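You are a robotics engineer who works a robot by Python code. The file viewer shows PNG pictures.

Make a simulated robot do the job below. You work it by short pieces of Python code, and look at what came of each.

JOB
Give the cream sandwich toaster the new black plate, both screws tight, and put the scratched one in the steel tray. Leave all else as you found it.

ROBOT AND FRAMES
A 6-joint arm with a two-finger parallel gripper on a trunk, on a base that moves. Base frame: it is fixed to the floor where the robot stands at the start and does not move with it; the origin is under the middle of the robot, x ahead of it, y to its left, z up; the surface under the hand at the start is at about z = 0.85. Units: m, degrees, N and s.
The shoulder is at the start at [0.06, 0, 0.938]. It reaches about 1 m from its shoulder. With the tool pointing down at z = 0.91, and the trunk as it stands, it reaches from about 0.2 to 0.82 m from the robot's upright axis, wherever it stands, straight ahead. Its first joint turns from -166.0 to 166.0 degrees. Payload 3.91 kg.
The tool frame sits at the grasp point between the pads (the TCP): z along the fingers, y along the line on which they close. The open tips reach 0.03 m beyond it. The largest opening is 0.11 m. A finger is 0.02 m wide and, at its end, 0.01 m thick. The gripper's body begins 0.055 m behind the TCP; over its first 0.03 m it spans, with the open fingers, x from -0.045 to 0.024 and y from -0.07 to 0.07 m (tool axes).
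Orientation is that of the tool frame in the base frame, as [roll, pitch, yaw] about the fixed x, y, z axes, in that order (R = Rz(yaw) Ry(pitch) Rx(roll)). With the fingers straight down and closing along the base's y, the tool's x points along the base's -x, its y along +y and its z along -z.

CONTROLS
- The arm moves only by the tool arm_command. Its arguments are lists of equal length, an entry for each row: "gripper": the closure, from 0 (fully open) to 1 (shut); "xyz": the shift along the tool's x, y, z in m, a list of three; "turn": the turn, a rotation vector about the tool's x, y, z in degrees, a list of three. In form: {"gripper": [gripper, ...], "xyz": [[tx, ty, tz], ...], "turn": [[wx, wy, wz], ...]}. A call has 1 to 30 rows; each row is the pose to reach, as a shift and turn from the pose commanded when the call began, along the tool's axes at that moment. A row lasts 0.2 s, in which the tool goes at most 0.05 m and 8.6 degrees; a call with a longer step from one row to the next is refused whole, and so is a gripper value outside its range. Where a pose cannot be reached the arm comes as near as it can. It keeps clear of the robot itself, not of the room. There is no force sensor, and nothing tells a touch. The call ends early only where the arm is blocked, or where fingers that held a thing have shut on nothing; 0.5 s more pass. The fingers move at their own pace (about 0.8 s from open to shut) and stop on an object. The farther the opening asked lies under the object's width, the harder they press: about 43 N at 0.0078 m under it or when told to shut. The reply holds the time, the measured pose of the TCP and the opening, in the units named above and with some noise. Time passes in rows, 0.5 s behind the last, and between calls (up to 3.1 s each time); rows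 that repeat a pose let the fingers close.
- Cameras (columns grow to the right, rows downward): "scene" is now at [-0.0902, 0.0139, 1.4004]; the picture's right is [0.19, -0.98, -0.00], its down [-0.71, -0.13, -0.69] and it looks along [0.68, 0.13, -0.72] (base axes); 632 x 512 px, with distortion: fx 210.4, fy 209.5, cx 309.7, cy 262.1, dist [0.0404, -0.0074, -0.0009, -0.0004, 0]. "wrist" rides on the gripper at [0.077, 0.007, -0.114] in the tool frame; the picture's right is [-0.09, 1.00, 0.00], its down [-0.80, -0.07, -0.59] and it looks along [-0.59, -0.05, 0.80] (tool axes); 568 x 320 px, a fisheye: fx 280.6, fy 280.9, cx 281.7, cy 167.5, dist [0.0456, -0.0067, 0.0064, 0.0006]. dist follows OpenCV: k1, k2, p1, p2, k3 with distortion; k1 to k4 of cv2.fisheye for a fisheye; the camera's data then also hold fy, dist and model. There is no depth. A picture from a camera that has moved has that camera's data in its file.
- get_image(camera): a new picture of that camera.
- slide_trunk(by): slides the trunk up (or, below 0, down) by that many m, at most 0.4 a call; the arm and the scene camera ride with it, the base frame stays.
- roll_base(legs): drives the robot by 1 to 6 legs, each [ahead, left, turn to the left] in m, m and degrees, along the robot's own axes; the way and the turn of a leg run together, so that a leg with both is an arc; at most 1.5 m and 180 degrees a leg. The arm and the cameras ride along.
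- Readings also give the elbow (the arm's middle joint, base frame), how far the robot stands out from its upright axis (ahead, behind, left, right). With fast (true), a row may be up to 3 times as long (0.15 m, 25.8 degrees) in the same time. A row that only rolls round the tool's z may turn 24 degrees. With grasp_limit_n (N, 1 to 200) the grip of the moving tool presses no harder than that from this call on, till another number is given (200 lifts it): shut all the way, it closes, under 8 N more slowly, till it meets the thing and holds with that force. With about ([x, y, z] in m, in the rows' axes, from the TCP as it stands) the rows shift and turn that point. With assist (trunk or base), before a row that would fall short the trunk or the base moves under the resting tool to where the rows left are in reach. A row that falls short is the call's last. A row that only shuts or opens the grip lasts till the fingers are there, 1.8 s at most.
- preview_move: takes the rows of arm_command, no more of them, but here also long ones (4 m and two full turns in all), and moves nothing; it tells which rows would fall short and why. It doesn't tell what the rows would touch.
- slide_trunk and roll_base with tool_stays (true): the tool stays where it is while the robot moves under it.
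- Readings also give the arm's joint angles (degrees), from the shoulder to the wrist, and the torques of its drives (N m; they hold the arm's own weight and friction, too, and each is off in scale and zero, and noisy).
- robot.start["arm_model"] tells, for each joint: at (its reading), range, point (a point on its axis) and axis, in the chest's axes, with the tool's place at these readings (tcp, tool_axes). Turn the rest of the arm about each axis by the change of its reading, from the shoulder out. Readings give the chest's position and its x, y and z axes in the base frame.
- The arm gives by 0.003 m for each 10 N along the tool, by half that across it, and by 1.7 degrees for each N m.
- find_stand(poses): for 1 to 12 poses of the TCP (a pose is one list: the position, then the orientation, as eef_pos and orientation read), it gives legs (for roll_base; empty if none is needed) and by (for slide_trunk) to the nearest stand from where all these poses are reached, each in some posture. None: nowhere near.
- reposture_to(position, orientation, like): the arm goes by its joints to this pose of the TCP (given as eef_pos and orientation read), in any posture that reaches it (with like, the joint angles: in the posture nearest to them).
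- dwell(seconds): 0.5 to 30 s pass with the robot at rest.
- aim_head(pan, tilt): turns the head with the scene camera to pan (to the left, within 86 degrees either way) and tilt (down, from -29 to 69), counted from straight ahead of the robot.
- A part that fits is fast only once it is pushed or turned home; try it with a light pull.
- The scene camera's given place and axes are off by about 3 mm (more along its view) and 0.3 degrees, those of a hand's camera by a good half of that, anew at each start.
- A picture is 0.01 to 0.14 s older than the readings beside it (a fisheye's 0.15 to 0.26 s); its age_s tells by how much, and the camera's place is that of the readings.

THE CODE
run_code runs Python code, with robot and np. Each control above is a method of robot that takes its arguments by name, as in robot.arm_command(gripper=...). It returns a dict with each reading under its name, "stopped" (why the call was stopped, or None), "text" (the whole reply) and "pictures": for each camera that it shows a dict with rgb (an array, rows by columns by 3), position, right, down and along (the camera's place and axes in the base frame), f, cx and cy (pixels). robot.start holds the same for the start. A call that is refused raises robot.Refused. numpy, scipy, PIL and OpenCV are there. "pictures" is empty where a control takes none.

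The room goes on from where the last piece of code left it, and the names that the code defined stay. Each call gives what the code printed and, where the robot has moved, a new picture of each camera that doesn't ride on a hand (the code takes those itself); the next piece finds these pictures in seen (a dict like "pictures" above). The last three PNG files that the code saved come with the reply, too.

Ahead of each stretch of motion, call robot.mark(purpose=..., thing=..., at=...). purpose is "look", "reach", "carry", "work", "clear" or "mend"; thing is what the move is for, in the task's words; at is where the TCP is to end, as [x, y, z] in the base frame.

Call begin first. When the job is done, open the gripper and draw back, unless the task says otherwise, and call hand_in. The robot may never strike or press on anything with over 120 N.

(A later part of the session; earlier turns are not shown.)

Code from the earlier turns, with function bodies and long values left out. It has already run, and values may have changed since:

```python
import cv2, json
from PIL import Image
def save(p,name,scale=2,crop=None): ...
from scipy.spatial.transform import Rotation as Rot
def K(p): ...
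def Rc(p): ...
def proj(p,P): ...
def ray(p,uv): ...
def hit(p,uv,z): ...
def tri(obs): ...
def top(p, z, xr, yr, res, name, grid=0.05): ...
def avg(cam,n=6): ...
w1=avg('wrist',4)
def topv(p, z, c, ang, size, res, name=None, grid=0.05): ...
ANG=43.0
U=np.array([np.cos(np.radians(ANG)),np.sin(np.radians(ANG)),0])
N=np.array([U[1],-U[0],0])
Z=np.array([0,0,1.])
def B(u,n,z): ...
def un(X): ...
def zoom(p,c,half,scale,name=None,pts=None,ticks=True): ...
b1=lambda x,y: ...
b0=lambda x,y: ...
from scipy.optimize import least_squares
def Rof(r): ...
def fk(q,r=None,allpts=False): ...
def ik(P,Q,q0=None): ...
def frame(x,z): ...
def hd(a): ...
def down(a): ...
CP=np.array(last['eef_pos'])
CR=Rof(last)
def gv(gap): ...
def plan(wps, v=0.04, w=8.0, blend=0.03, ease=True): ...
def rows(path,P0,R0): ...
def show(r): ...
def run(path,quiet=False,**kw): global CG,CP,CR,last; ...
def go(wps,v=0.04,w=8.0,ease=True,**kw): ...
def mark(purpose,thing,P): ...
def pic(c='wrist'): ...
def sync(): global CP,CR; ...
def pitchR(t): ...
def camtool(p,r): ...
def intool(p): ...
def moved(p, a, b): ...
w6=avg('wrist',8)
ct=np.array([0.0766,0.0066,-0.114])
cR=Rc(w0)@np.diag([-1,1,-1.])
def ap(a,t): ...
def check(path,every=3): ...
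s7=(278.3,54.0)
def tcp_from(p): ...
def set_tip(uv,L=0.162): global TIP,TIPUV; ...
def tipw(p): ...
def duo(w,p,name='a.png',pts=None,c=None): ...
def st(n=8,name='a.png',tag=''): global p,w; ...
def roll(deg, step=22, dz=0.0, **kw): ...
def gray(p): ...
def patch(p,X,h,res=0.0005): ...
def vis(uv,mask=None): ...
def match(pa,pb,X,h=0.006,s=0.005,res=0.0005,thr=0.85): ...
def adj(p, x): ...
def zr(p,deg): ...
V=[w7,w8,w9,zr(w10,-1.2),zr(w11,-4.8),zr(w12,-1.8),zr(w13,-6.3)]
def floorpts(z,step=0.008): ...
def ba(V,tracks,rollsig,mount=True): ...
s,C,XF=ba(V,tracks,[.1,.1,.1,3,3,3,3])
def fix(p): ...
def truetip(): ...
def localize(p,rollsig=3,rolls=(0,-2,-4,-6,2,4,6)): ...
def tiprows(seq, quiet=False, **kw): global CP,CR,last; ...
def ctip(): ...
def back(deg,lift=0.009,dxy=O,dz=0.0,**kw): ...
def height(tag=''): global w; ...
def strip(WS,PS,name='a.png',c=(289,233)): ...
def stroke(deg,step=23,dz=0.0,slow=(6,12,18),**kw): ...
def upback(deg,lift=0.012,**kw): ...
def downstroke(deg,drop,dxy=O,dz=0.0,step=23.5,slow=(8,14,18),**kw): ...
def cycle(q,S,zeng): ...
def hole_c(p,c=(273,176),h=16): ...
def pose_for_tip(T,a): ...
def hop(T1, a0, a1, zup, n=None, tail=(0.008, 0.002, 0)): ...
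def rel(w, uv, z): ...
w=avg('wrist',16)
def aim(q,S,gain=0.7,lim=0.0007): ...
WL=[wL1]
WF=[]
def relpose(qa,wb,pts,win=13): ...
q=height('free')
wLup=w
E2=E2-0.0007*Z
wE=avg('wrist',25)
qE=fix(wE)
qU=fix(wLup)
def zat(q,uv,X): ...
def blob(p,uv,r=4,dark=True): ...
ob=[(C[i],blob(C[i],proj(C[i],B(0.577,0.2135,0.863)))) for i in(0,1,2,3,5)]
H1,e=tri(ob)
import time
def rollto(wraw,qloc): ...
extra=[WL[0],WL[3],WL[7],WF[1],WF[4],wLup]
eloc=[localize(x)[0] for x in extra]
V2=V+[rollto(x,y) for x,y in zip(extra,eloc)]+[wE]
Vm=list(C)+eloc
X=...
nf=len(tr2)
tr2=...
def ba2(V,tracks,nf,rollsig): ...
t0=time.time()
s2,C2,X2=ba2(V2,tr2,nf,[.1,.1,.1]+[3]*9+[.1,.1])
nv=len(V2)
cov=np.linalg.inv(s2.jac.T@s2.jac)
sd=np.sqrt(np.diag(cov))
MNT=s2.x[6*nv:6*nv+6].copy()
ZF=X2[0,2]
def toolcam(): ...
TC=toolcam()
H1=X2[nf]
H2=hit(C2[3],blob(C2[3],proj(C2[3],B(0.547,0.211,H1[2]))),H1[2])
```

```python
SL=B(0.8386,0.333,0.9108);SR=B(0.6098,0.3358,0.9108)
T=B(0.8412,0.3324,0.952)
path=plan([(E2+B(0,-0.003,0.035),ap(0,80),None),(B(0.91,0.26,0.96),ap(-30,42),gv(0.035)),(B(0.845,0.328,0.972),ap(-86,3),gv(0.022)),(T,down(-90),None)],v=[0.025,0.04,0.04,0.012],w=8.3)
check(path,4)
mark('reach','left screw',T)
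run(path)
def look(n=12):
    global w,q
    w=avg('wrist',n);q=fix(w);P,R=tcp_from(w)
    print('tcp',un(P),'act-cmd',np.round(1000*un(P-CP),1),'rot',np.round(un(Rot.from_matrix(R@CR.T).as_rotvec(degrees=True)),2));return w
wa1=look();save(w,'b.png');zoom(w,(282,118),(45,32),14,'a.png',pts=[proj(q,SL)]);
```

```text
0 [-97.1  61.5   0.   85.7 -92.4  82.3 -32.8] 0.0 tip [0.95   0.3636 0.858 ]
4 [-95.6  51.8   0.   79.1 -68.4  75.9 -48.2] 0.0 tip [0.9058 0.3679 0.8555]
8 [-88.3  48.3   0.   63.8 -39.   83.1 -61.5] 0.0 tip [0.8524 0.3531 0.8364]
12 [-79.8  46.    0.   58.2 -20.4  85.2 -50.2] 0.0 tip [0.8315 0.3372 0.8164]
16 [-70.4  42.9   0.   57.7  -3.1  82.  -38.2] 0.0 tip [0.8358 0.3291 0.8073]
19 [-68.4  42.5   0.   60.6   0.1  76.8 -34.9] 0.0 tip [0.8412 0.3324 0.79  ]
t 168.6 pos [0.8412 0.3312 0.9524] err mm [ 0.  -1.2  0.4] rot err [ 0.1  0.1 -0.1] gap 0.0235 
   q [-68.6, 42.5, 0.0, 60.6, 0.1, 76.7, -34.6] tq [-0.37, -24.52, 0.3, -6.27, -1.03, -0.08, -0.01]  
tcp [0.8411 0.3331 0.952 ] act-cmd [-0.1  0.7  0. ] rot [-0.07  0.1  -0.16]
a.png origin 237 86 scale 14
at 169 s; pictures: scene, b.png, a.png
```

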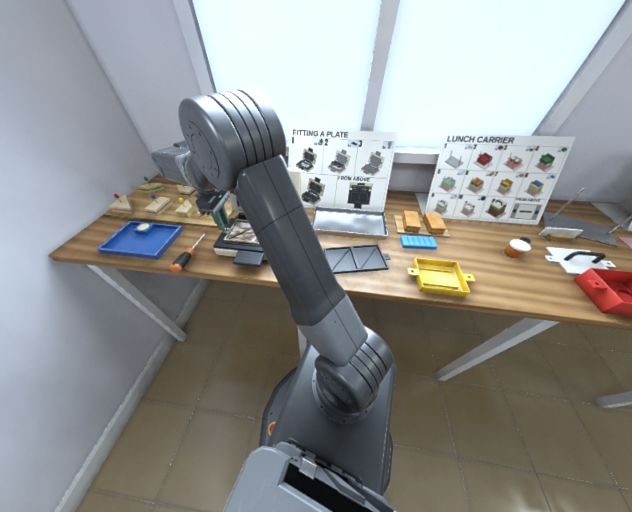

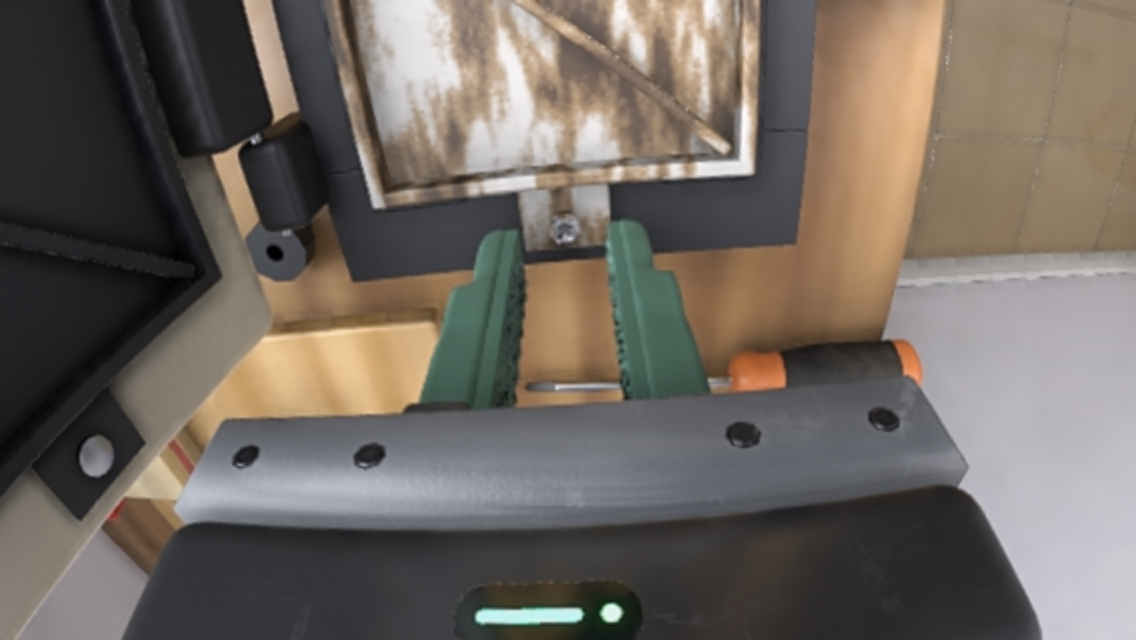

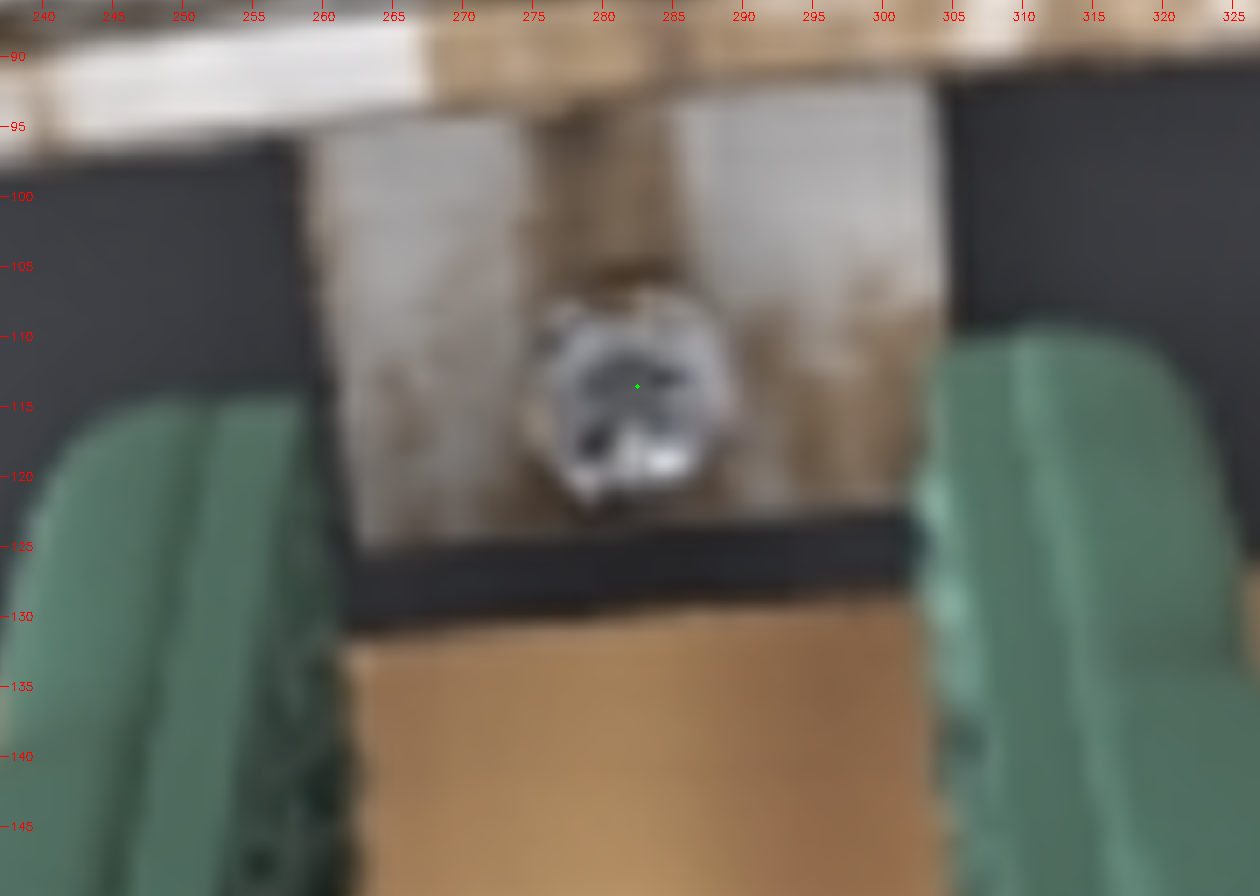

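```python
def tooluv(uv,zw,w_=None):
    P,R=tcp_from(w_ or w);return hit(TC,uv,P[2]-zw)
X=tooluv((282,114.7),0.9108);print(np.round(X*1000,2))
print('tab w',np.linalg.norm(tooluv((262.6,125.4),0.903)-tooluv((304.6,122),0.903)))
T=CP+CR@[X[0]-0.002,X[1]+0.0002,0];T[2]=0.9350
mark('reach','left screw',T)
go([(T,None,None)],v=0.008)
wa2=look();a1=zoom(w,(282,125),(30,30),12)
run([(CP,CR,1.0)],grasp_limit_n=20)
wa3=look();Image.fromarray(np.hstack([a1,zoom(w,(282,125),(30,30),12)])).save('a.png')
```

```text
[ 1.8  -0.21 41.24]
tab w 0.027526394930286753
t 169.7 pos [0.841  0.3318 0.935 ] err mm [-0.4 -0.7  0. ] rot err [ 0.2  0.  -0.1] gap 0.0235 
   q [-68.6, 43.4, 0.0, 62.0, 0.1, 74.6, -34.7] tq [-0.07, -24.26, 0.31, -6.47, -0.97, -0.1, -0.06]  
tcp [0.841  0.3342 0.9365] act-cmd [-0.4  1.8  1.5] rot [-0.04 -0.04 -0.14]
t 171.1 pos [0.8413 0.3317 0.9349] err mm [-0.1 -0.7 -0.1] rot err [ 0.  -0.1  0. ] gap 0.0079 
   q [-68.6, 43.5, 0.0, 61.8, 0.1, 74.8, -34.6] tq [-0.59, -24.98, 0.26, -5.73, -0.89, 0.14, -0.03]  
tcp [0.841  0.3324 0.9372] act-cmd [-0.4 -0.   2.2] rot [ 0.11 -0.12 -0.16]
at 171 s; pictures: scene, a.png
```

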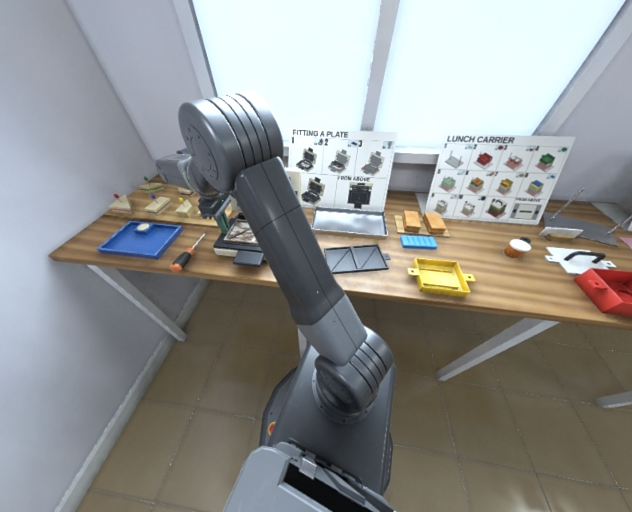

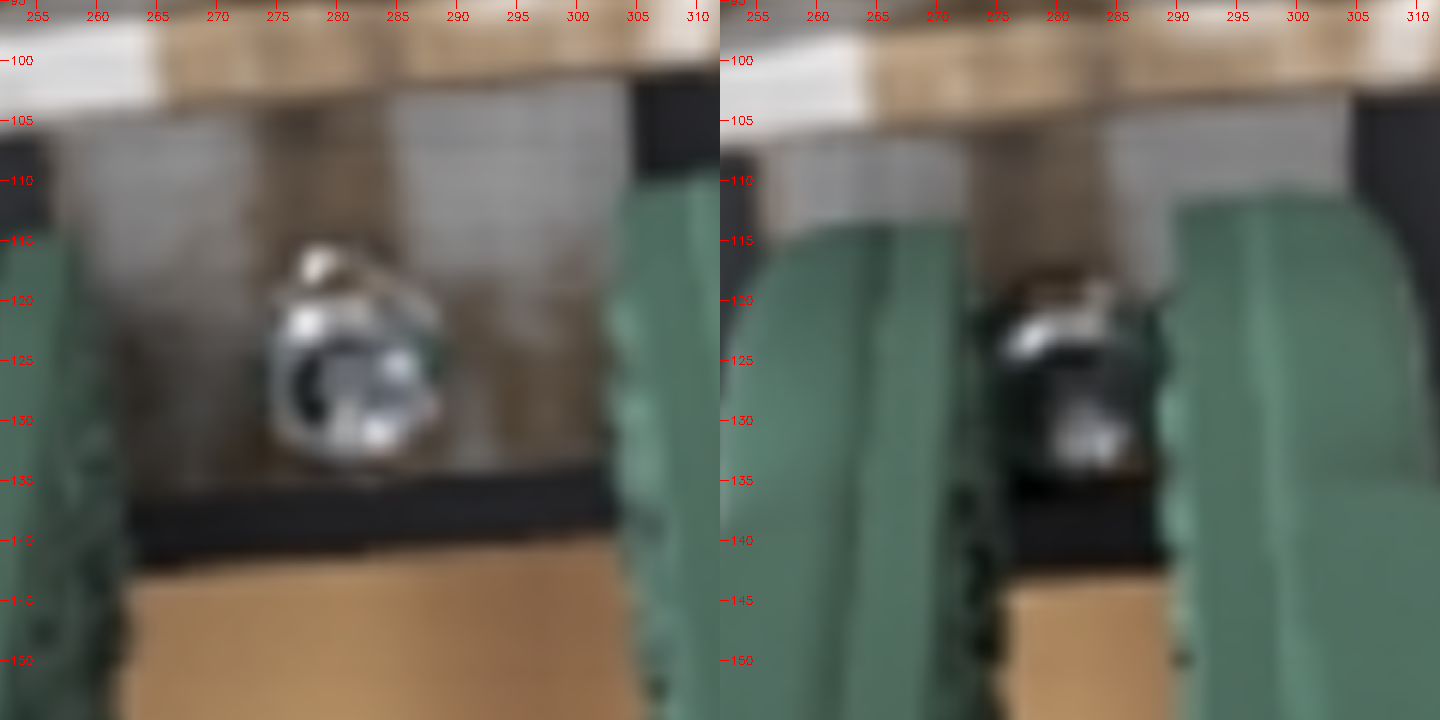

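```python
PL_pick=CP.copy();wL_pick=wa3
mark('carry','left screw',CP+0.005*Z)
run([(CP+0.002*Z,CR,1.0),(CP+0.004*Z,CR,1.0),(CP+0.005*Z,CR,1.0)])
wa4=look();Image.fromarray(np.hstack([zoom(x,(282,125),(30,30),12) for x in(wa3,wa4)])).save('a.png')
```

```text
t 171.9 pos [0.8405 0.3316 0.94  ] err mm [-0.9 -0.8 -0. ] rot err [ 0.2 -0.2 -0. ] gap 0.0079 
   q [-68.6, 43.3, 0.0, 61.3, 0.1, 75.5, -34.6] tq [-0.07, -23.86, 0.32, -6.49, -0.91, 0.05, -0.07]  
tcp [0.8416 0.3329 0.9403] act-cmd [0.2 0.5 0.3] rot [ 0.14 -0.12 -0.16]
at 172 s; pictures: scene, a.png
```

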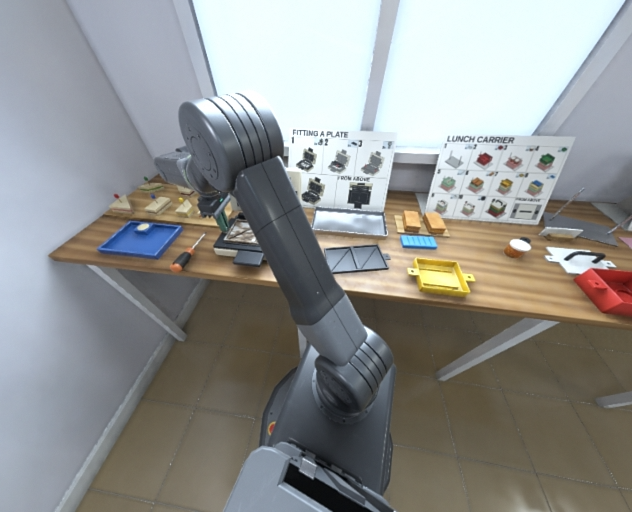

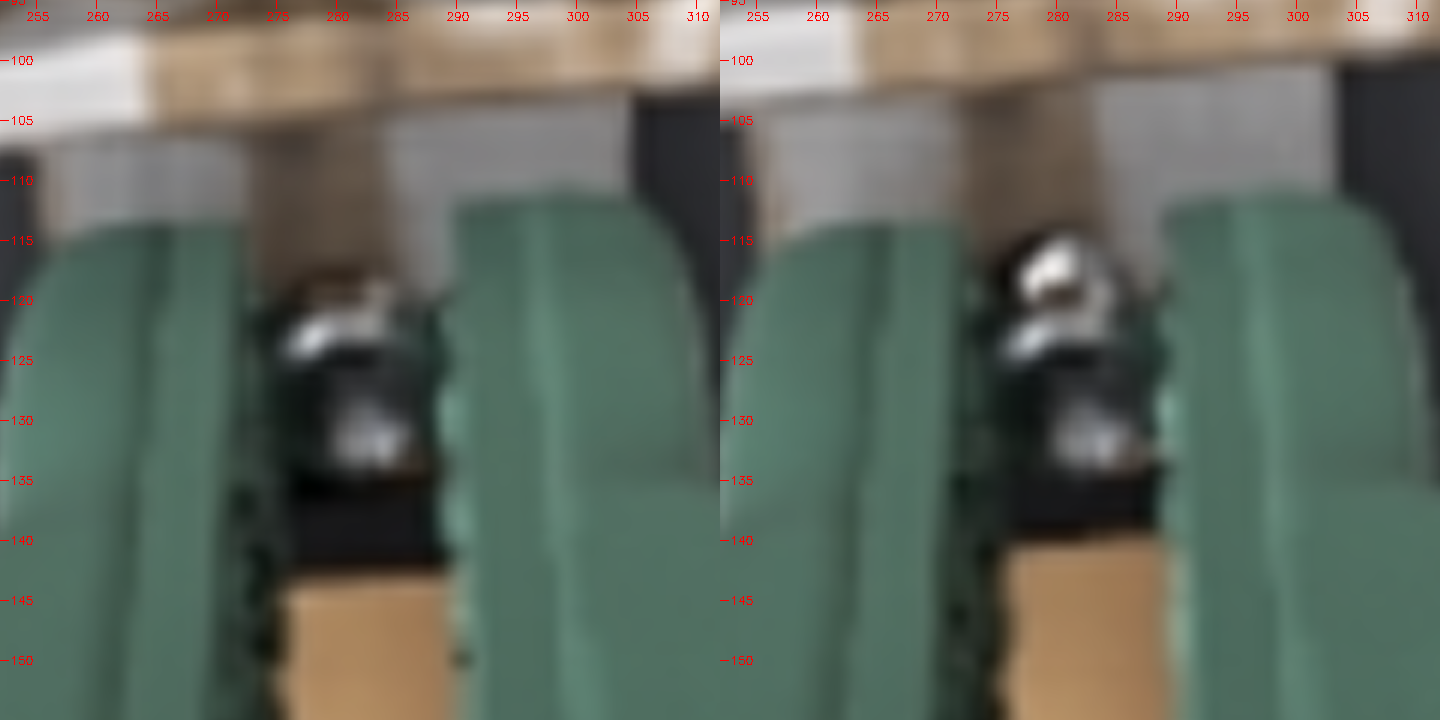

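```python
HT=hit(TC,(281.6,128.0),0.0243);print('head in tool',np.round(HT*1000,2))
T=H1-CR@[HT[0],HT[1],0]+0.0445*Z
mark('carry','left screw to the wooden block',T)
go([(CP+0.03*Z,None,None),(np.r_[(T+0.02*U+0.008*N)[:2],0.965],None,None),(T+0.015*Z,None,None),(T,None,None)],v=[0.02,0.04,0.035,0.008])
wb1=look();save(w,'b.png');zoom(w,(282,118),(30,30),16,'a.png',pts=[proj(q,H1),proj(TC,[HT[0],HT[1],0.036])]);
p=avg('scene',12);zoom(p,proj(p,H1+0.01*Z),20,20,'c.png');
```

```text
head in tool [ 1.74 -0.49 24.3 ]
t 175.0 pos [0.5783 0.21   0.9055] err mm [-0.9 -0.1 -0.4] rot err [ 0.2 -0.2 -0.1] gap 0.0079 
   q [-59.8, 15.2, 0.0, 111.4, 0.0, 53.6, -43.4] tq [-0.74, -11.13, 0.34, -4.46, -0.83, -0.08, -0.01]  
tcp [0.5787 0.2112 0.907 ] act-cmd [-0.5  1.1  1.1] rot [ 0.15 -0.18 -0.15]
a.png origin 252 88 scale 16
c.png origin 271 252 scale 20
at 175 s; pictures: scene, b.png, a.png, c.png
```

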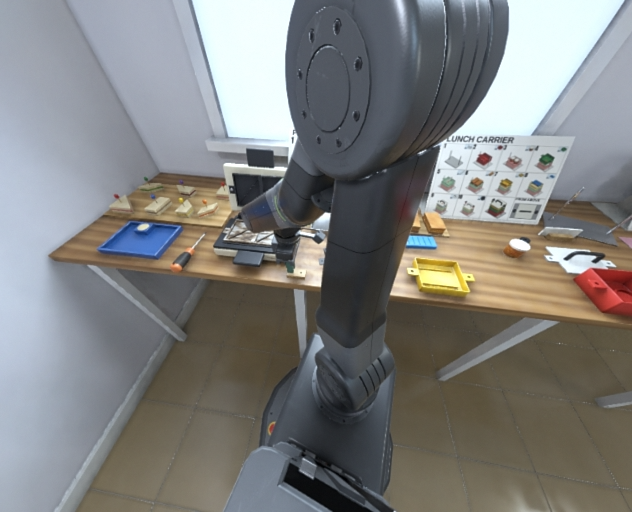

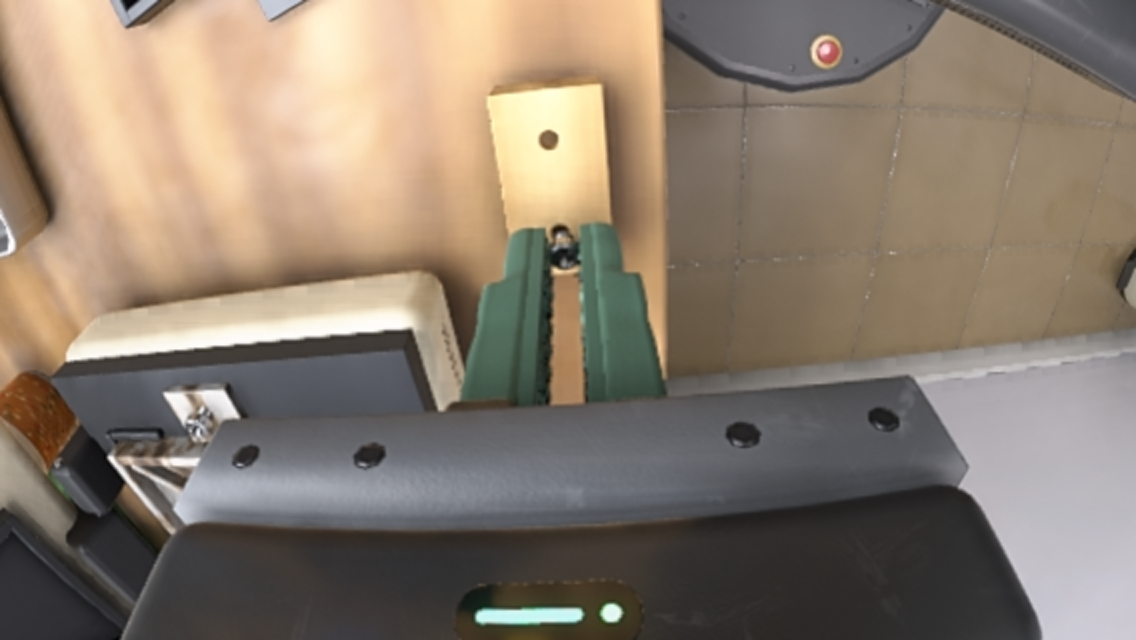

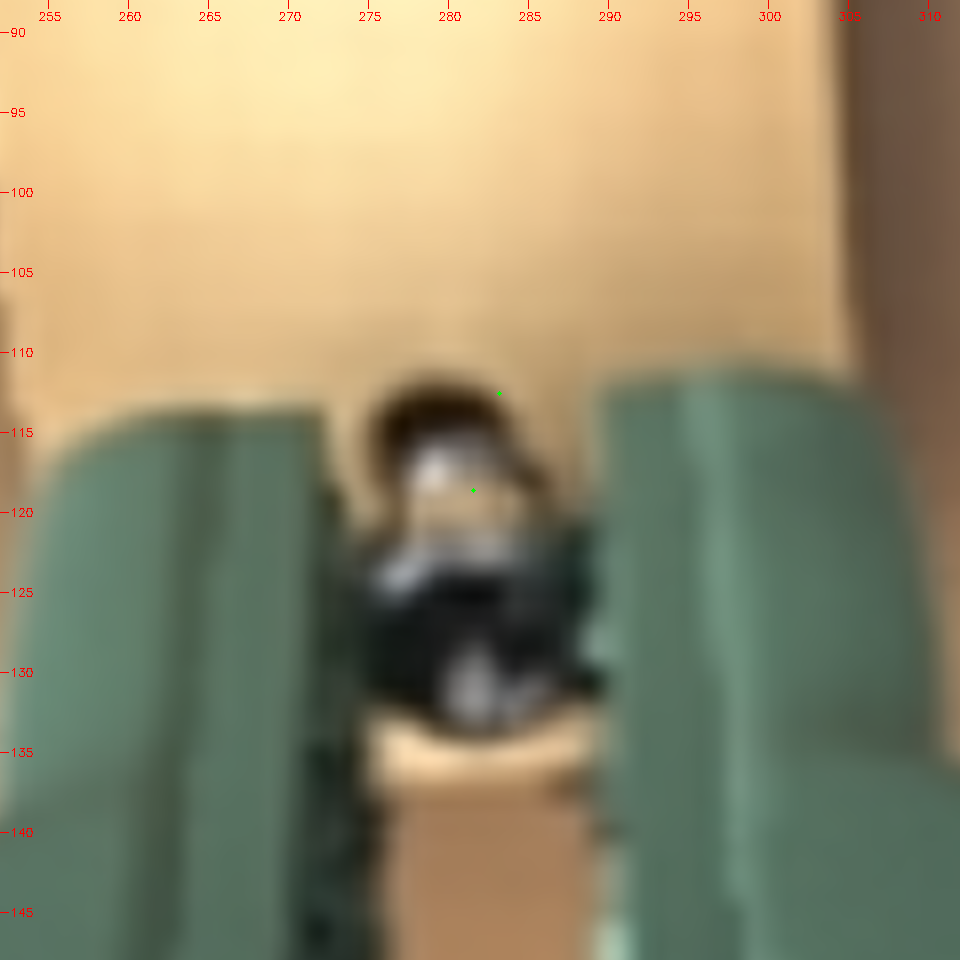

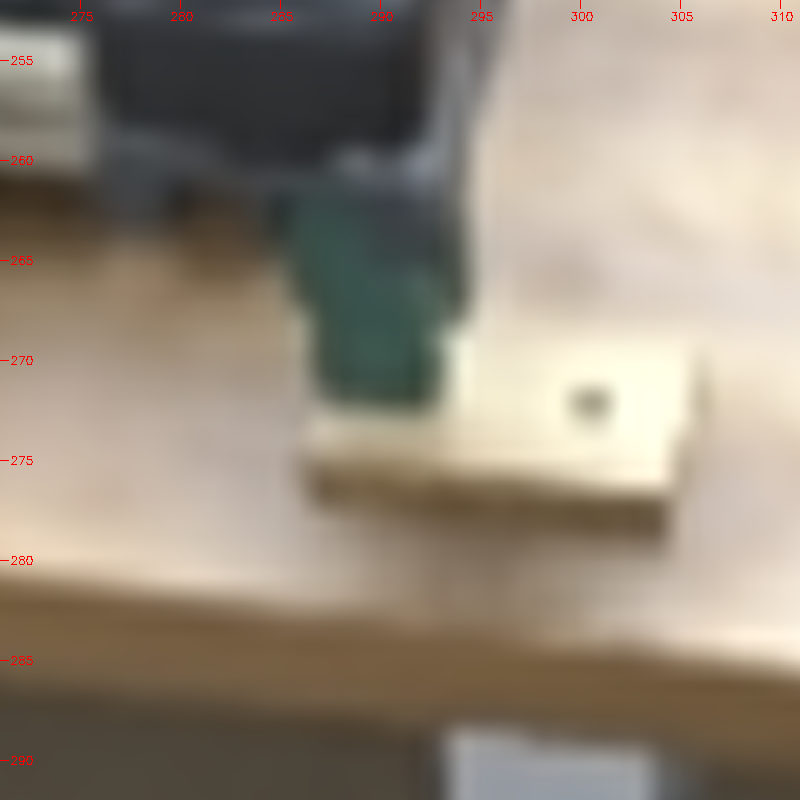

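```python
qb1=q;h2=blob(q,(274,69.6),7);print(h2)
ob=[(C2[i],blob(C[i],proj(C[i],B(0.5767,0.2083,0.8555)))) for i in(0,1,2,3,5)]+[(q,(279.7,116.2))]
X,e=tri(ob);print(un(X),e)
X2_,e=tri([(C2[3],blob(C2[3],proj(C2[3],H2))),(q,h2)]);print(un(X2_),e)
for z in(0.862,0.864,0.866,0.868): 
    a_,b_=hit(q,(279.7,116.2),z),hit(q,h2,z);c_,d_=hit(C2[3],ob[3][1],z),hit(C2[3],blob(C2[3],proj(C2[3],H2)),z)
    print(z,un(a_),un(b_),round(np.linalg.norm(a_-b_),5),round(np.linalg.norm(c_-d_),5))
Image.fromarray(np.hstack([zoom(w,(100,208),(24,24),14,pts=proj(q,[SR,SR-0.0078*Z])),zoom(w,(274,66),(24,24),14,pts=h2)])).save('a.png')
topv(q,0.866,B(0.565,0.215,0),ANG,(0.09,0.08),0.0001,'b.png',0.01);
```

```text
[273.84756966  69.57731721]
[0.5781 0.2121 0.8643] [array([0.27, 0.11]), array([0.15, 0.18]), array([-0.05,  0.28]), array([ 0.43, -0.02]), array([-0.27,  0.95]), array([ 1.18, -0.49])]
[0.5485 0.2129 0.8651] [array([0.33, 0.19]), array([0.77, 0.35])]
0.862 [0.5795 0.213  0.862 ] [0.5491 0.2135 0.862 ] 0.03038 0.02994
0.864 [0.5785 0.2129 0.864 ] [0.5485 0.2134 0.864 ] 0.02999 0.02976
0.866 [0.5776 0.2128 0.866 ] [0.548  0.2133 0.866 ] 0.02961 0.02957
0.868 [0.5766 0.2127 0.868 ] [0.5474 0.2132 0.868 ] 0.02923 0.02938
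at 175 s; pictures: a.png, b.png
```

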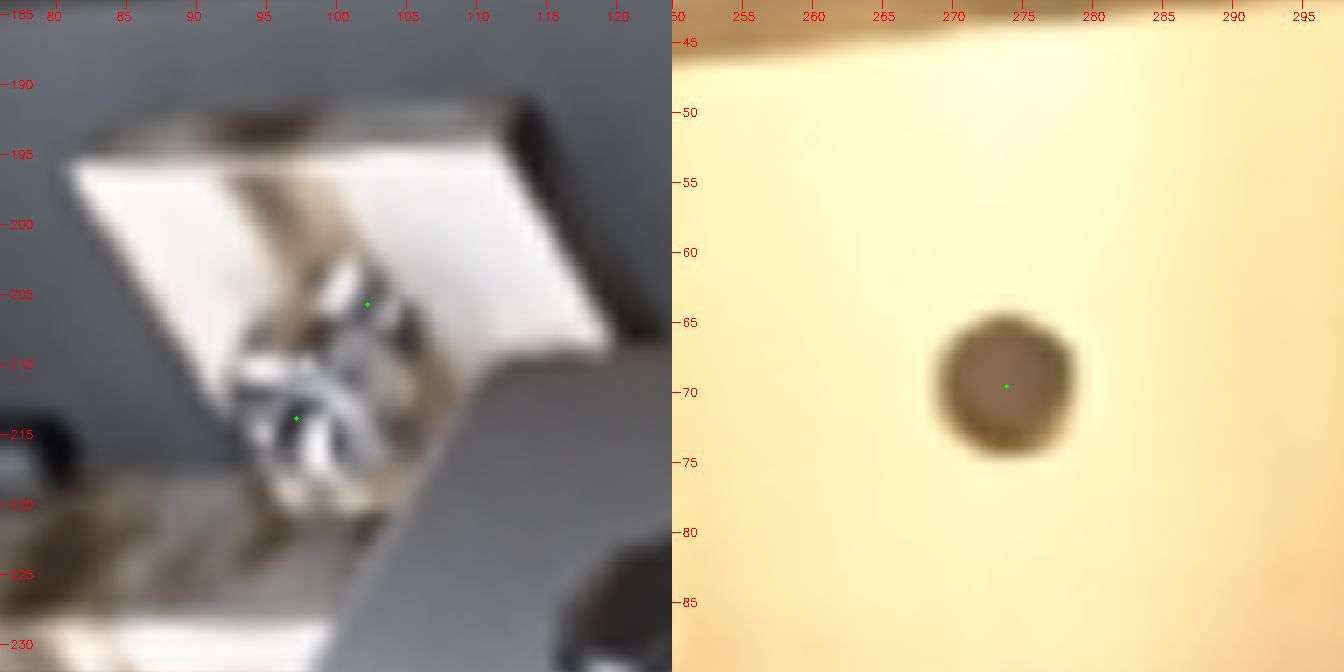

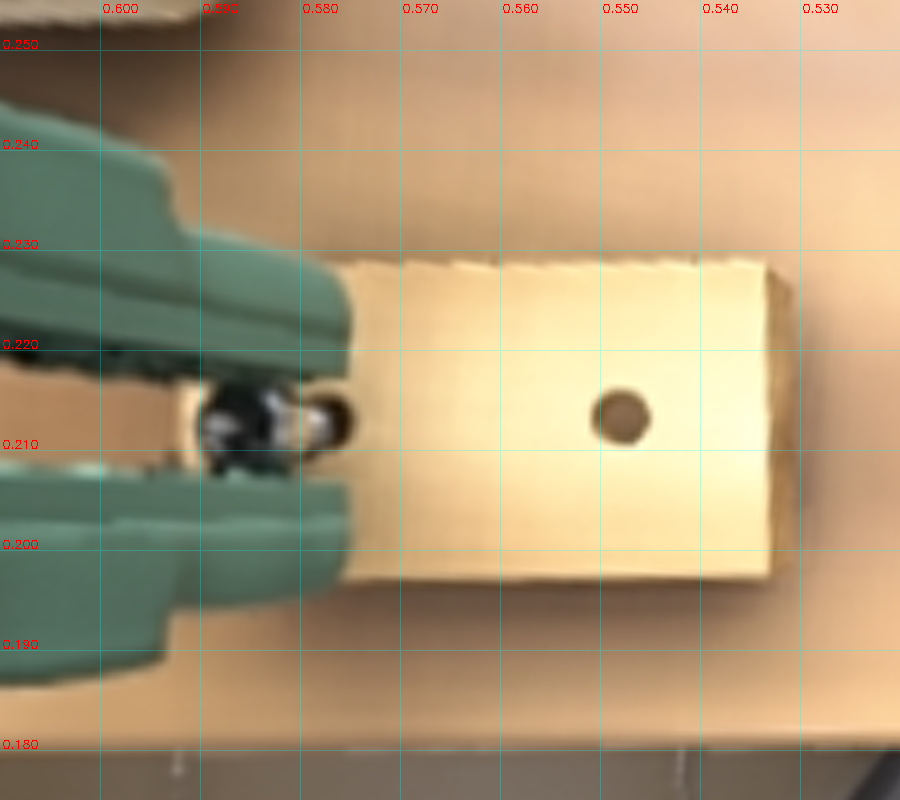

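```python
ST=hit(TC,(281.1,118.5),0.036);print('screw tip in tool',np.round(ST*1000,2))
h1t=hit(TC,(279.7,116.2),0.0425);h2t=hit(TC,h2,0.0425);D12=h1t-h2t;print(np.round(h1t*1000,2),np.round(D12*1000,2))
d=h1t-ST;d[2]-=0.003
T=CP+CR@d
mark('carry','left screw to the wooden block',T)
run([(CP+CR@(d*[1,1,.8]),CR,1.0),(T,CR,1.0)])
wb2=look();h2b=blob(w,proj(TC,h2t-d),7);print(h2b)
for z in(0.037,0.038,0.039,0.040):print(z,np.round(1000*(hit(TC,h2b,z)+D12-ST),2))
Image.fromarray(np.hstack([zoom(x,(281,90),(36,52),10) for x in(wb1,wb2)])).save('a.png')
def edge(p,a,b,n=81):
    t=np.linspace(0,1,n);a=np.array(a,float);b=np.array(b,float);nrm=np.array([-(b-a)[1],(b-a)[0]])/np.linalg.norm(b-a)
    pts=a+t[:,None,None]*(b-a)+np.linspace(-3,3,13)[None,:,None]*nrm
    v=cv2.remap(gray(p),pts[...,0].astype(np.float32),pts[...,1].astype(np.float32),cv2.INTER_CUBIC).mean(1)
    g=np.abs(np.gradient(v));g=np.clip(g-0.5*g.max(),0,None);return a+(b-a)*(g@t)/g.sum()
def blockw(x,z,h):
    c=hit(TC,h,z);o=[]
    for dx in(-0.012,-0.006,0,0.006,0.01):
        l=hit(TC,edge(x,proj(TC,c+[dx,-0.019,0]),proj(TC,c+[dx,-0.013,0])),z);r=hit(TC,edge(x,proj(TC,c+[dx,0.013,0]),proj(TC,c+[dx,0.019,0])),z);o.append(r[1]-l[1])
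    return np.mean(o)
print(blockw(wb1,0.0425,h2),blockw(wb2,0.039,h2b))
```

```text
screw tip in tool [ 1.86 -0.76 36.  ]
[ 0.3  -1.76 42.5 ] [-29.91   0.62   0.  ]
t 175.7 pos [0.58   0.2107 0.9029] err mm [-0.7 -0.4  0.5] rot err [ 0.2 -0.2 -0.1] gap 0.0079 
   q [-59.9, 15.8, 0.0, 111.4, 0.0, 53.1, -43.3] tq [-0.68, -11.29, 0.23, -4.14, -0.83, -0.12, 0.01]  
tcp [0.5803 0.2118 0.9026] act-cmd [-0.5  0.7  0.2] rot [ 0.09 -0.24 -0.18]
[276.36161681  69.96392668]
0.037 [-0.3   0.63  1.  ]
0.038 [-0.59  0.59  2.  ]
0.039 [-0.89  0.55  3.  ]
0.04 [-1.19  0.5   4.  ]
0.03177102224247293 0.03198217932182889
at 176 s; pictures: scene, a.png
```

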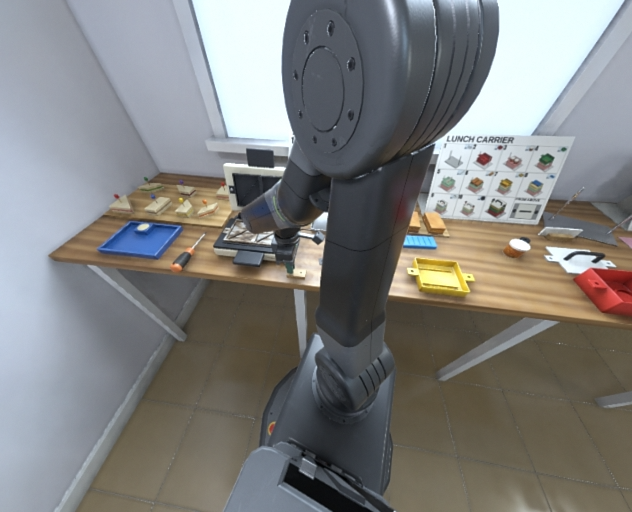

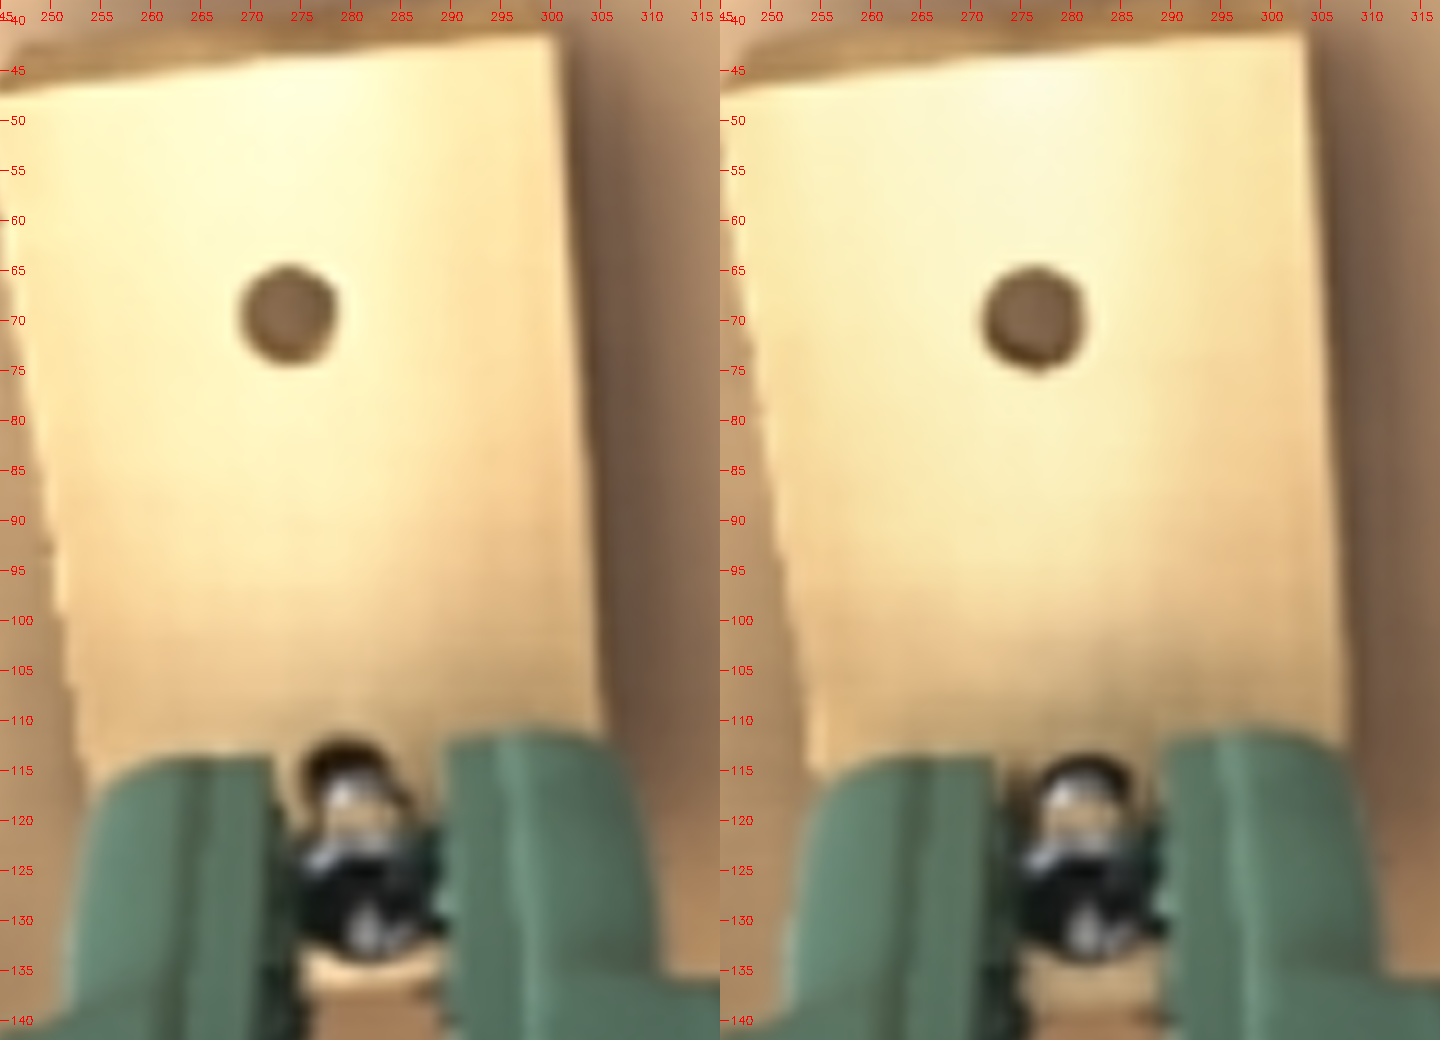

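```python
d=np.array([-0.00085,0.0004,0])
P0=CP.copy()
run([(P0+CR@(d+[0,0,z]),CR,1.0) for z in(0.0008,0.0025,0.0045,0.006,0.007)])
wb3=look();h2c=blob(w,h2b+[0,3],7);print(h2c,[round(blockw(w,z,h2c),5) for z in(0.031,0.032,0.033)],np.round(1000*(hit(TC,h2c,0.0315)+D12-ST),2))
Image.fromarray(np.hstack([zoom(x,(281,90),(36,52),10) for x in(wb2,wb3)])).save('a.png')
```

```text
t 177.4 pos [0.5798 0.2102 0.8964] err mm [-1.8 -0.5  1. ] rot err [ 0.2 -0.1 -0.1] gap 0.0079 
   q [-60.0, 16.7, 0.0, 111.8, 0.0, 51.7, -43.3] tq [-0.15, -11.12, 0.22, -3.93, -0.8, -0.04, -0.04]  
tcp [0.5819 0.2105 0.8972] act-cmd [ 0.3 -0.2  1.8] rot [ 0.19 -0.21 -0.11]
[275.67862724  71.74538729] [np.float64(0.03201), np.float64(0.03223), np.float64(0.03245)] [ 0.38  0.42 -4.5 ]
at 177 s; pictures: scene, a.png
```

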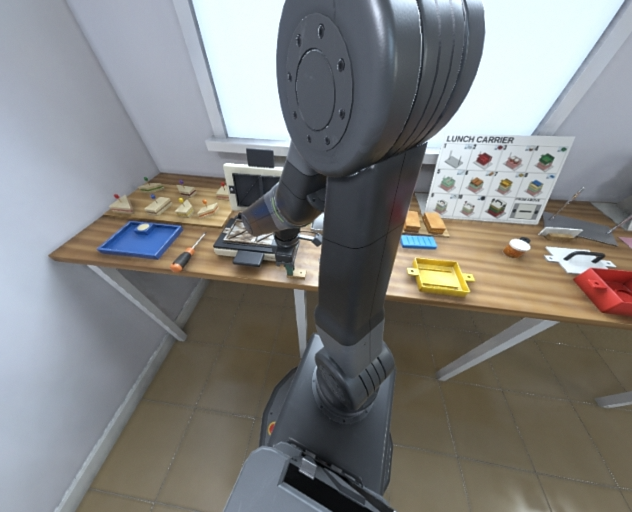

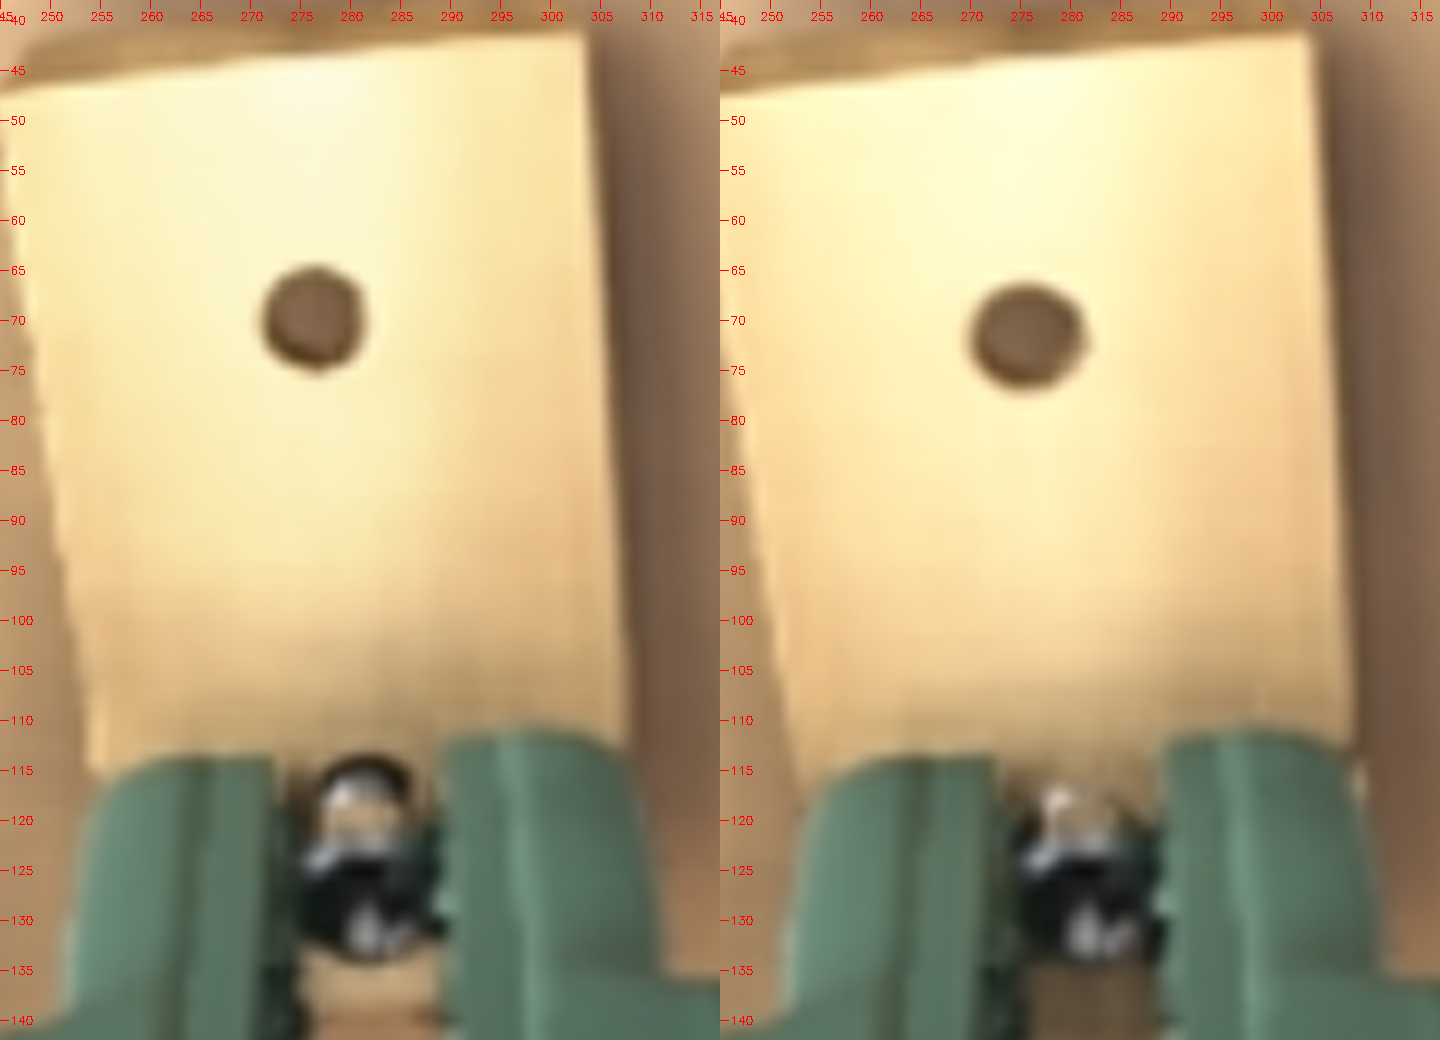

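```python
PB1=CP.copy()
mark('clear','left screw',CP)
run([(CP,CR,gv(0.022))]);wb4=look();a1=zoom(w,(281,115),(30,30),12)
T=B(0.6080,0.3352,0.952)
mark('reach','right screw',T)
go([(CP+0.04*Z,None,None),(B(0.592,0.26,0.963),None,None),(T+0.012*Z,None,None),(T,None,None)],v=[0.03,0.04,0.04,0.007])
wa5=look();Image.fromarray(np.hstack([a1,zoom(w,(282,118),(30,30),12,pts=[proj(q,SR)])])).save('a.png');save(w,'b.png')
```

```text
t 178.2 pos [0.5795 0.2104 0.8952] err mm [-2.2 -0.3 -0.2] rot err [ 0.1 -0.1 -0. ] gap 0.0218 
   q [-59.9, 16.7, 0.0, 111.9, 0.0, 51.5, -43.3] tq [-0.36, -11.09, 0.23, -3.31, -0.8, -0.07, 0.0]  
tcp [0.5805 0.2123 0.8944] act-cmd [-1.1  1.6 -1. ] rot [ 0.12 -0.13 -0.21]
t 181.1 pos [0.6067 0.3353 0.9515] err mm [-1.3  0.1 -0.5] rot err [ 0.  -0.2  0. ] gap 0.0218 
   q [-50.6, 25.1, 0.0, 88.8, -0.2, 66.1, -52.6] tq [-0.1, -16.85, 0.3, -5.62, -0.88, -0.03, -0.09]  
tcp [0.6069 0.3364 0.9523] act-cmd [-1.1  1.2  0.3] rot [-0.12 -0.16 -0.15]
at 181 s; pictures: scene, a.png, b.png
```

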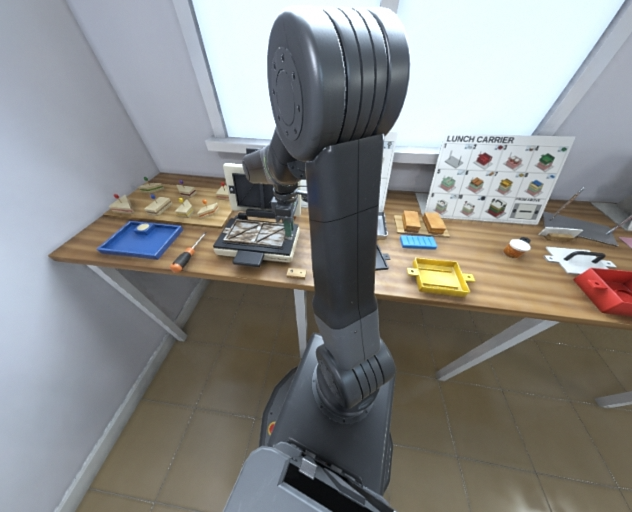

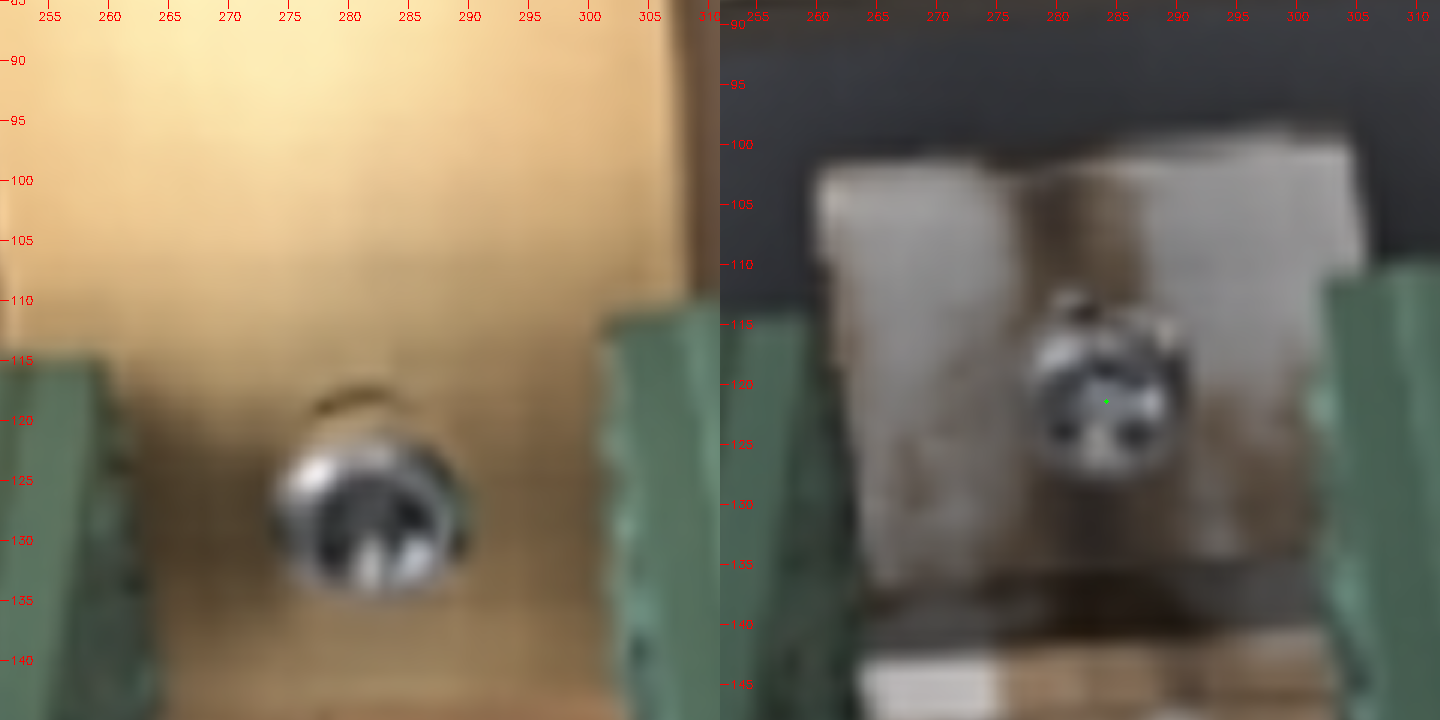

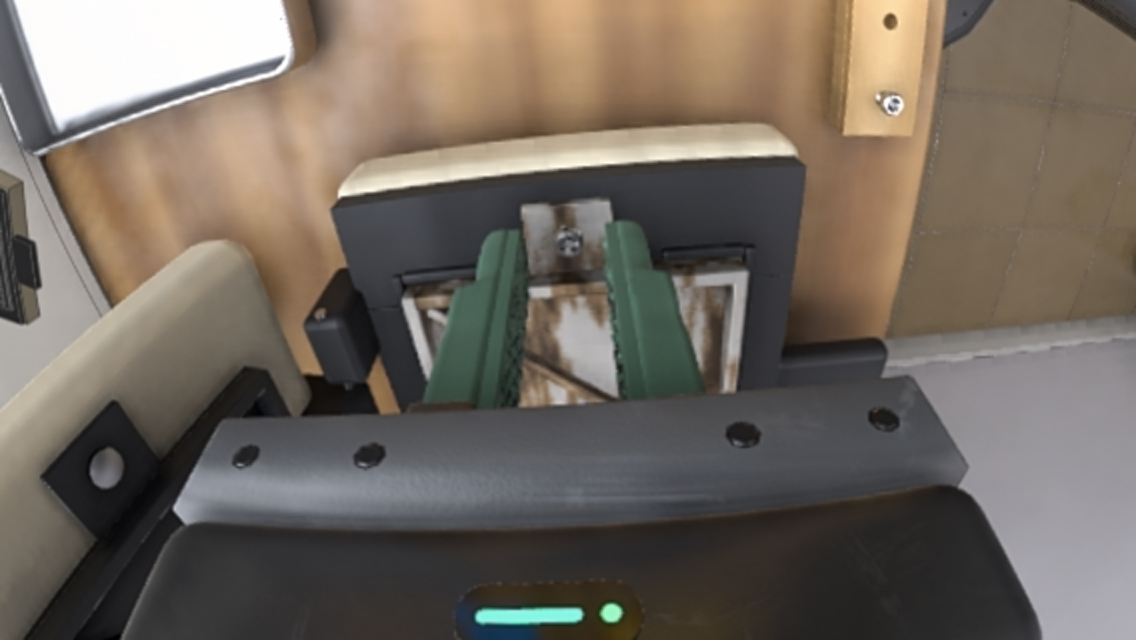

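```python
X=tooluv((284.3,121.7),0.9108);print(np.round(X*1000,2))
T=CP+CR@[X[0]+0.0018,X[1]+0.0004,0];T[2]=0.9350
mark('reach','right screw',T)
go([(T,None,None)],v=0.008)
wa6=look()
run([(CP,CR,1.0)],grasp_limit_n=20)
wa7=look();PR_pick=CP.copy();wR_pick=wa7
mark('carry','right screw',CP+0.005*Z)
run([(CP+0.002*Z,CR,1.0),(CP+0.0035*Z,CR,1.0),(CP+0.004*Z,CR,1.0)])
wa8=look();Image.fromarray(np.hstack([zoom(x,(282,128),(26,26),10) for x in(wa6,wa7,wa8)])).save('a.png')
```

```text
[-3.24  0.78 41.51]
t 182.3 pos [0.6082 0.3339 0.9352] err mm [-1.3 -0.1  0.2] rot err [ 0.  -0.2  0. ] gap 0.0218 
   q [-50.9, 26.3, 0.0, 90.2, -0.2, 63.5, -52.3] tq [0.09, -16.84, 0.25, -5.32, -0.85, -0.12, -0.11]  
tcp [0.6084 0.3349 0.9357] act-cmd [-1.   0.9  0.7] rot [-0.08 -0.22 -0.11]
t 183.7 pos [0.6077 0.3347 0.9349] err mm [-1.7  0.6 -0.1] rot err [ 0.1 -0.1 -0. ] gap 0.0082 
   q [-50.8, 26.3, 0.0, 90.1, 0.0, 63.7, -52.5] tq [-1.07, -16.55, 0.34, -5.03, -0.66, 0.05, -0.01]  
tcp [0.6083 0.3354 0.9359] act-cmd [-1.1  1.4  0.9] rot [ 0.02 -0.08 -0.09]
t 184.6 pos [0.6082 0.3354 0.9387] err mm [-1.2  1.4 -0.3] rot err [ 0.1 -0.1 -0. ] gap 0.0082 
   q [-50.8, 26.0, 0.0, 89.8, 0.0, 64.3, -52.5] tq [-0.02, -16.92, 0.18, -5.68, -0.78, 0.04, -0.09]  
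tcp [0.6077 0.3346 0.9399] act-cmd [-1.7  0.6  0.9] rot [ 0.11 -0.08 -0.12]
at 185 s; pictures: scene, a.png
```

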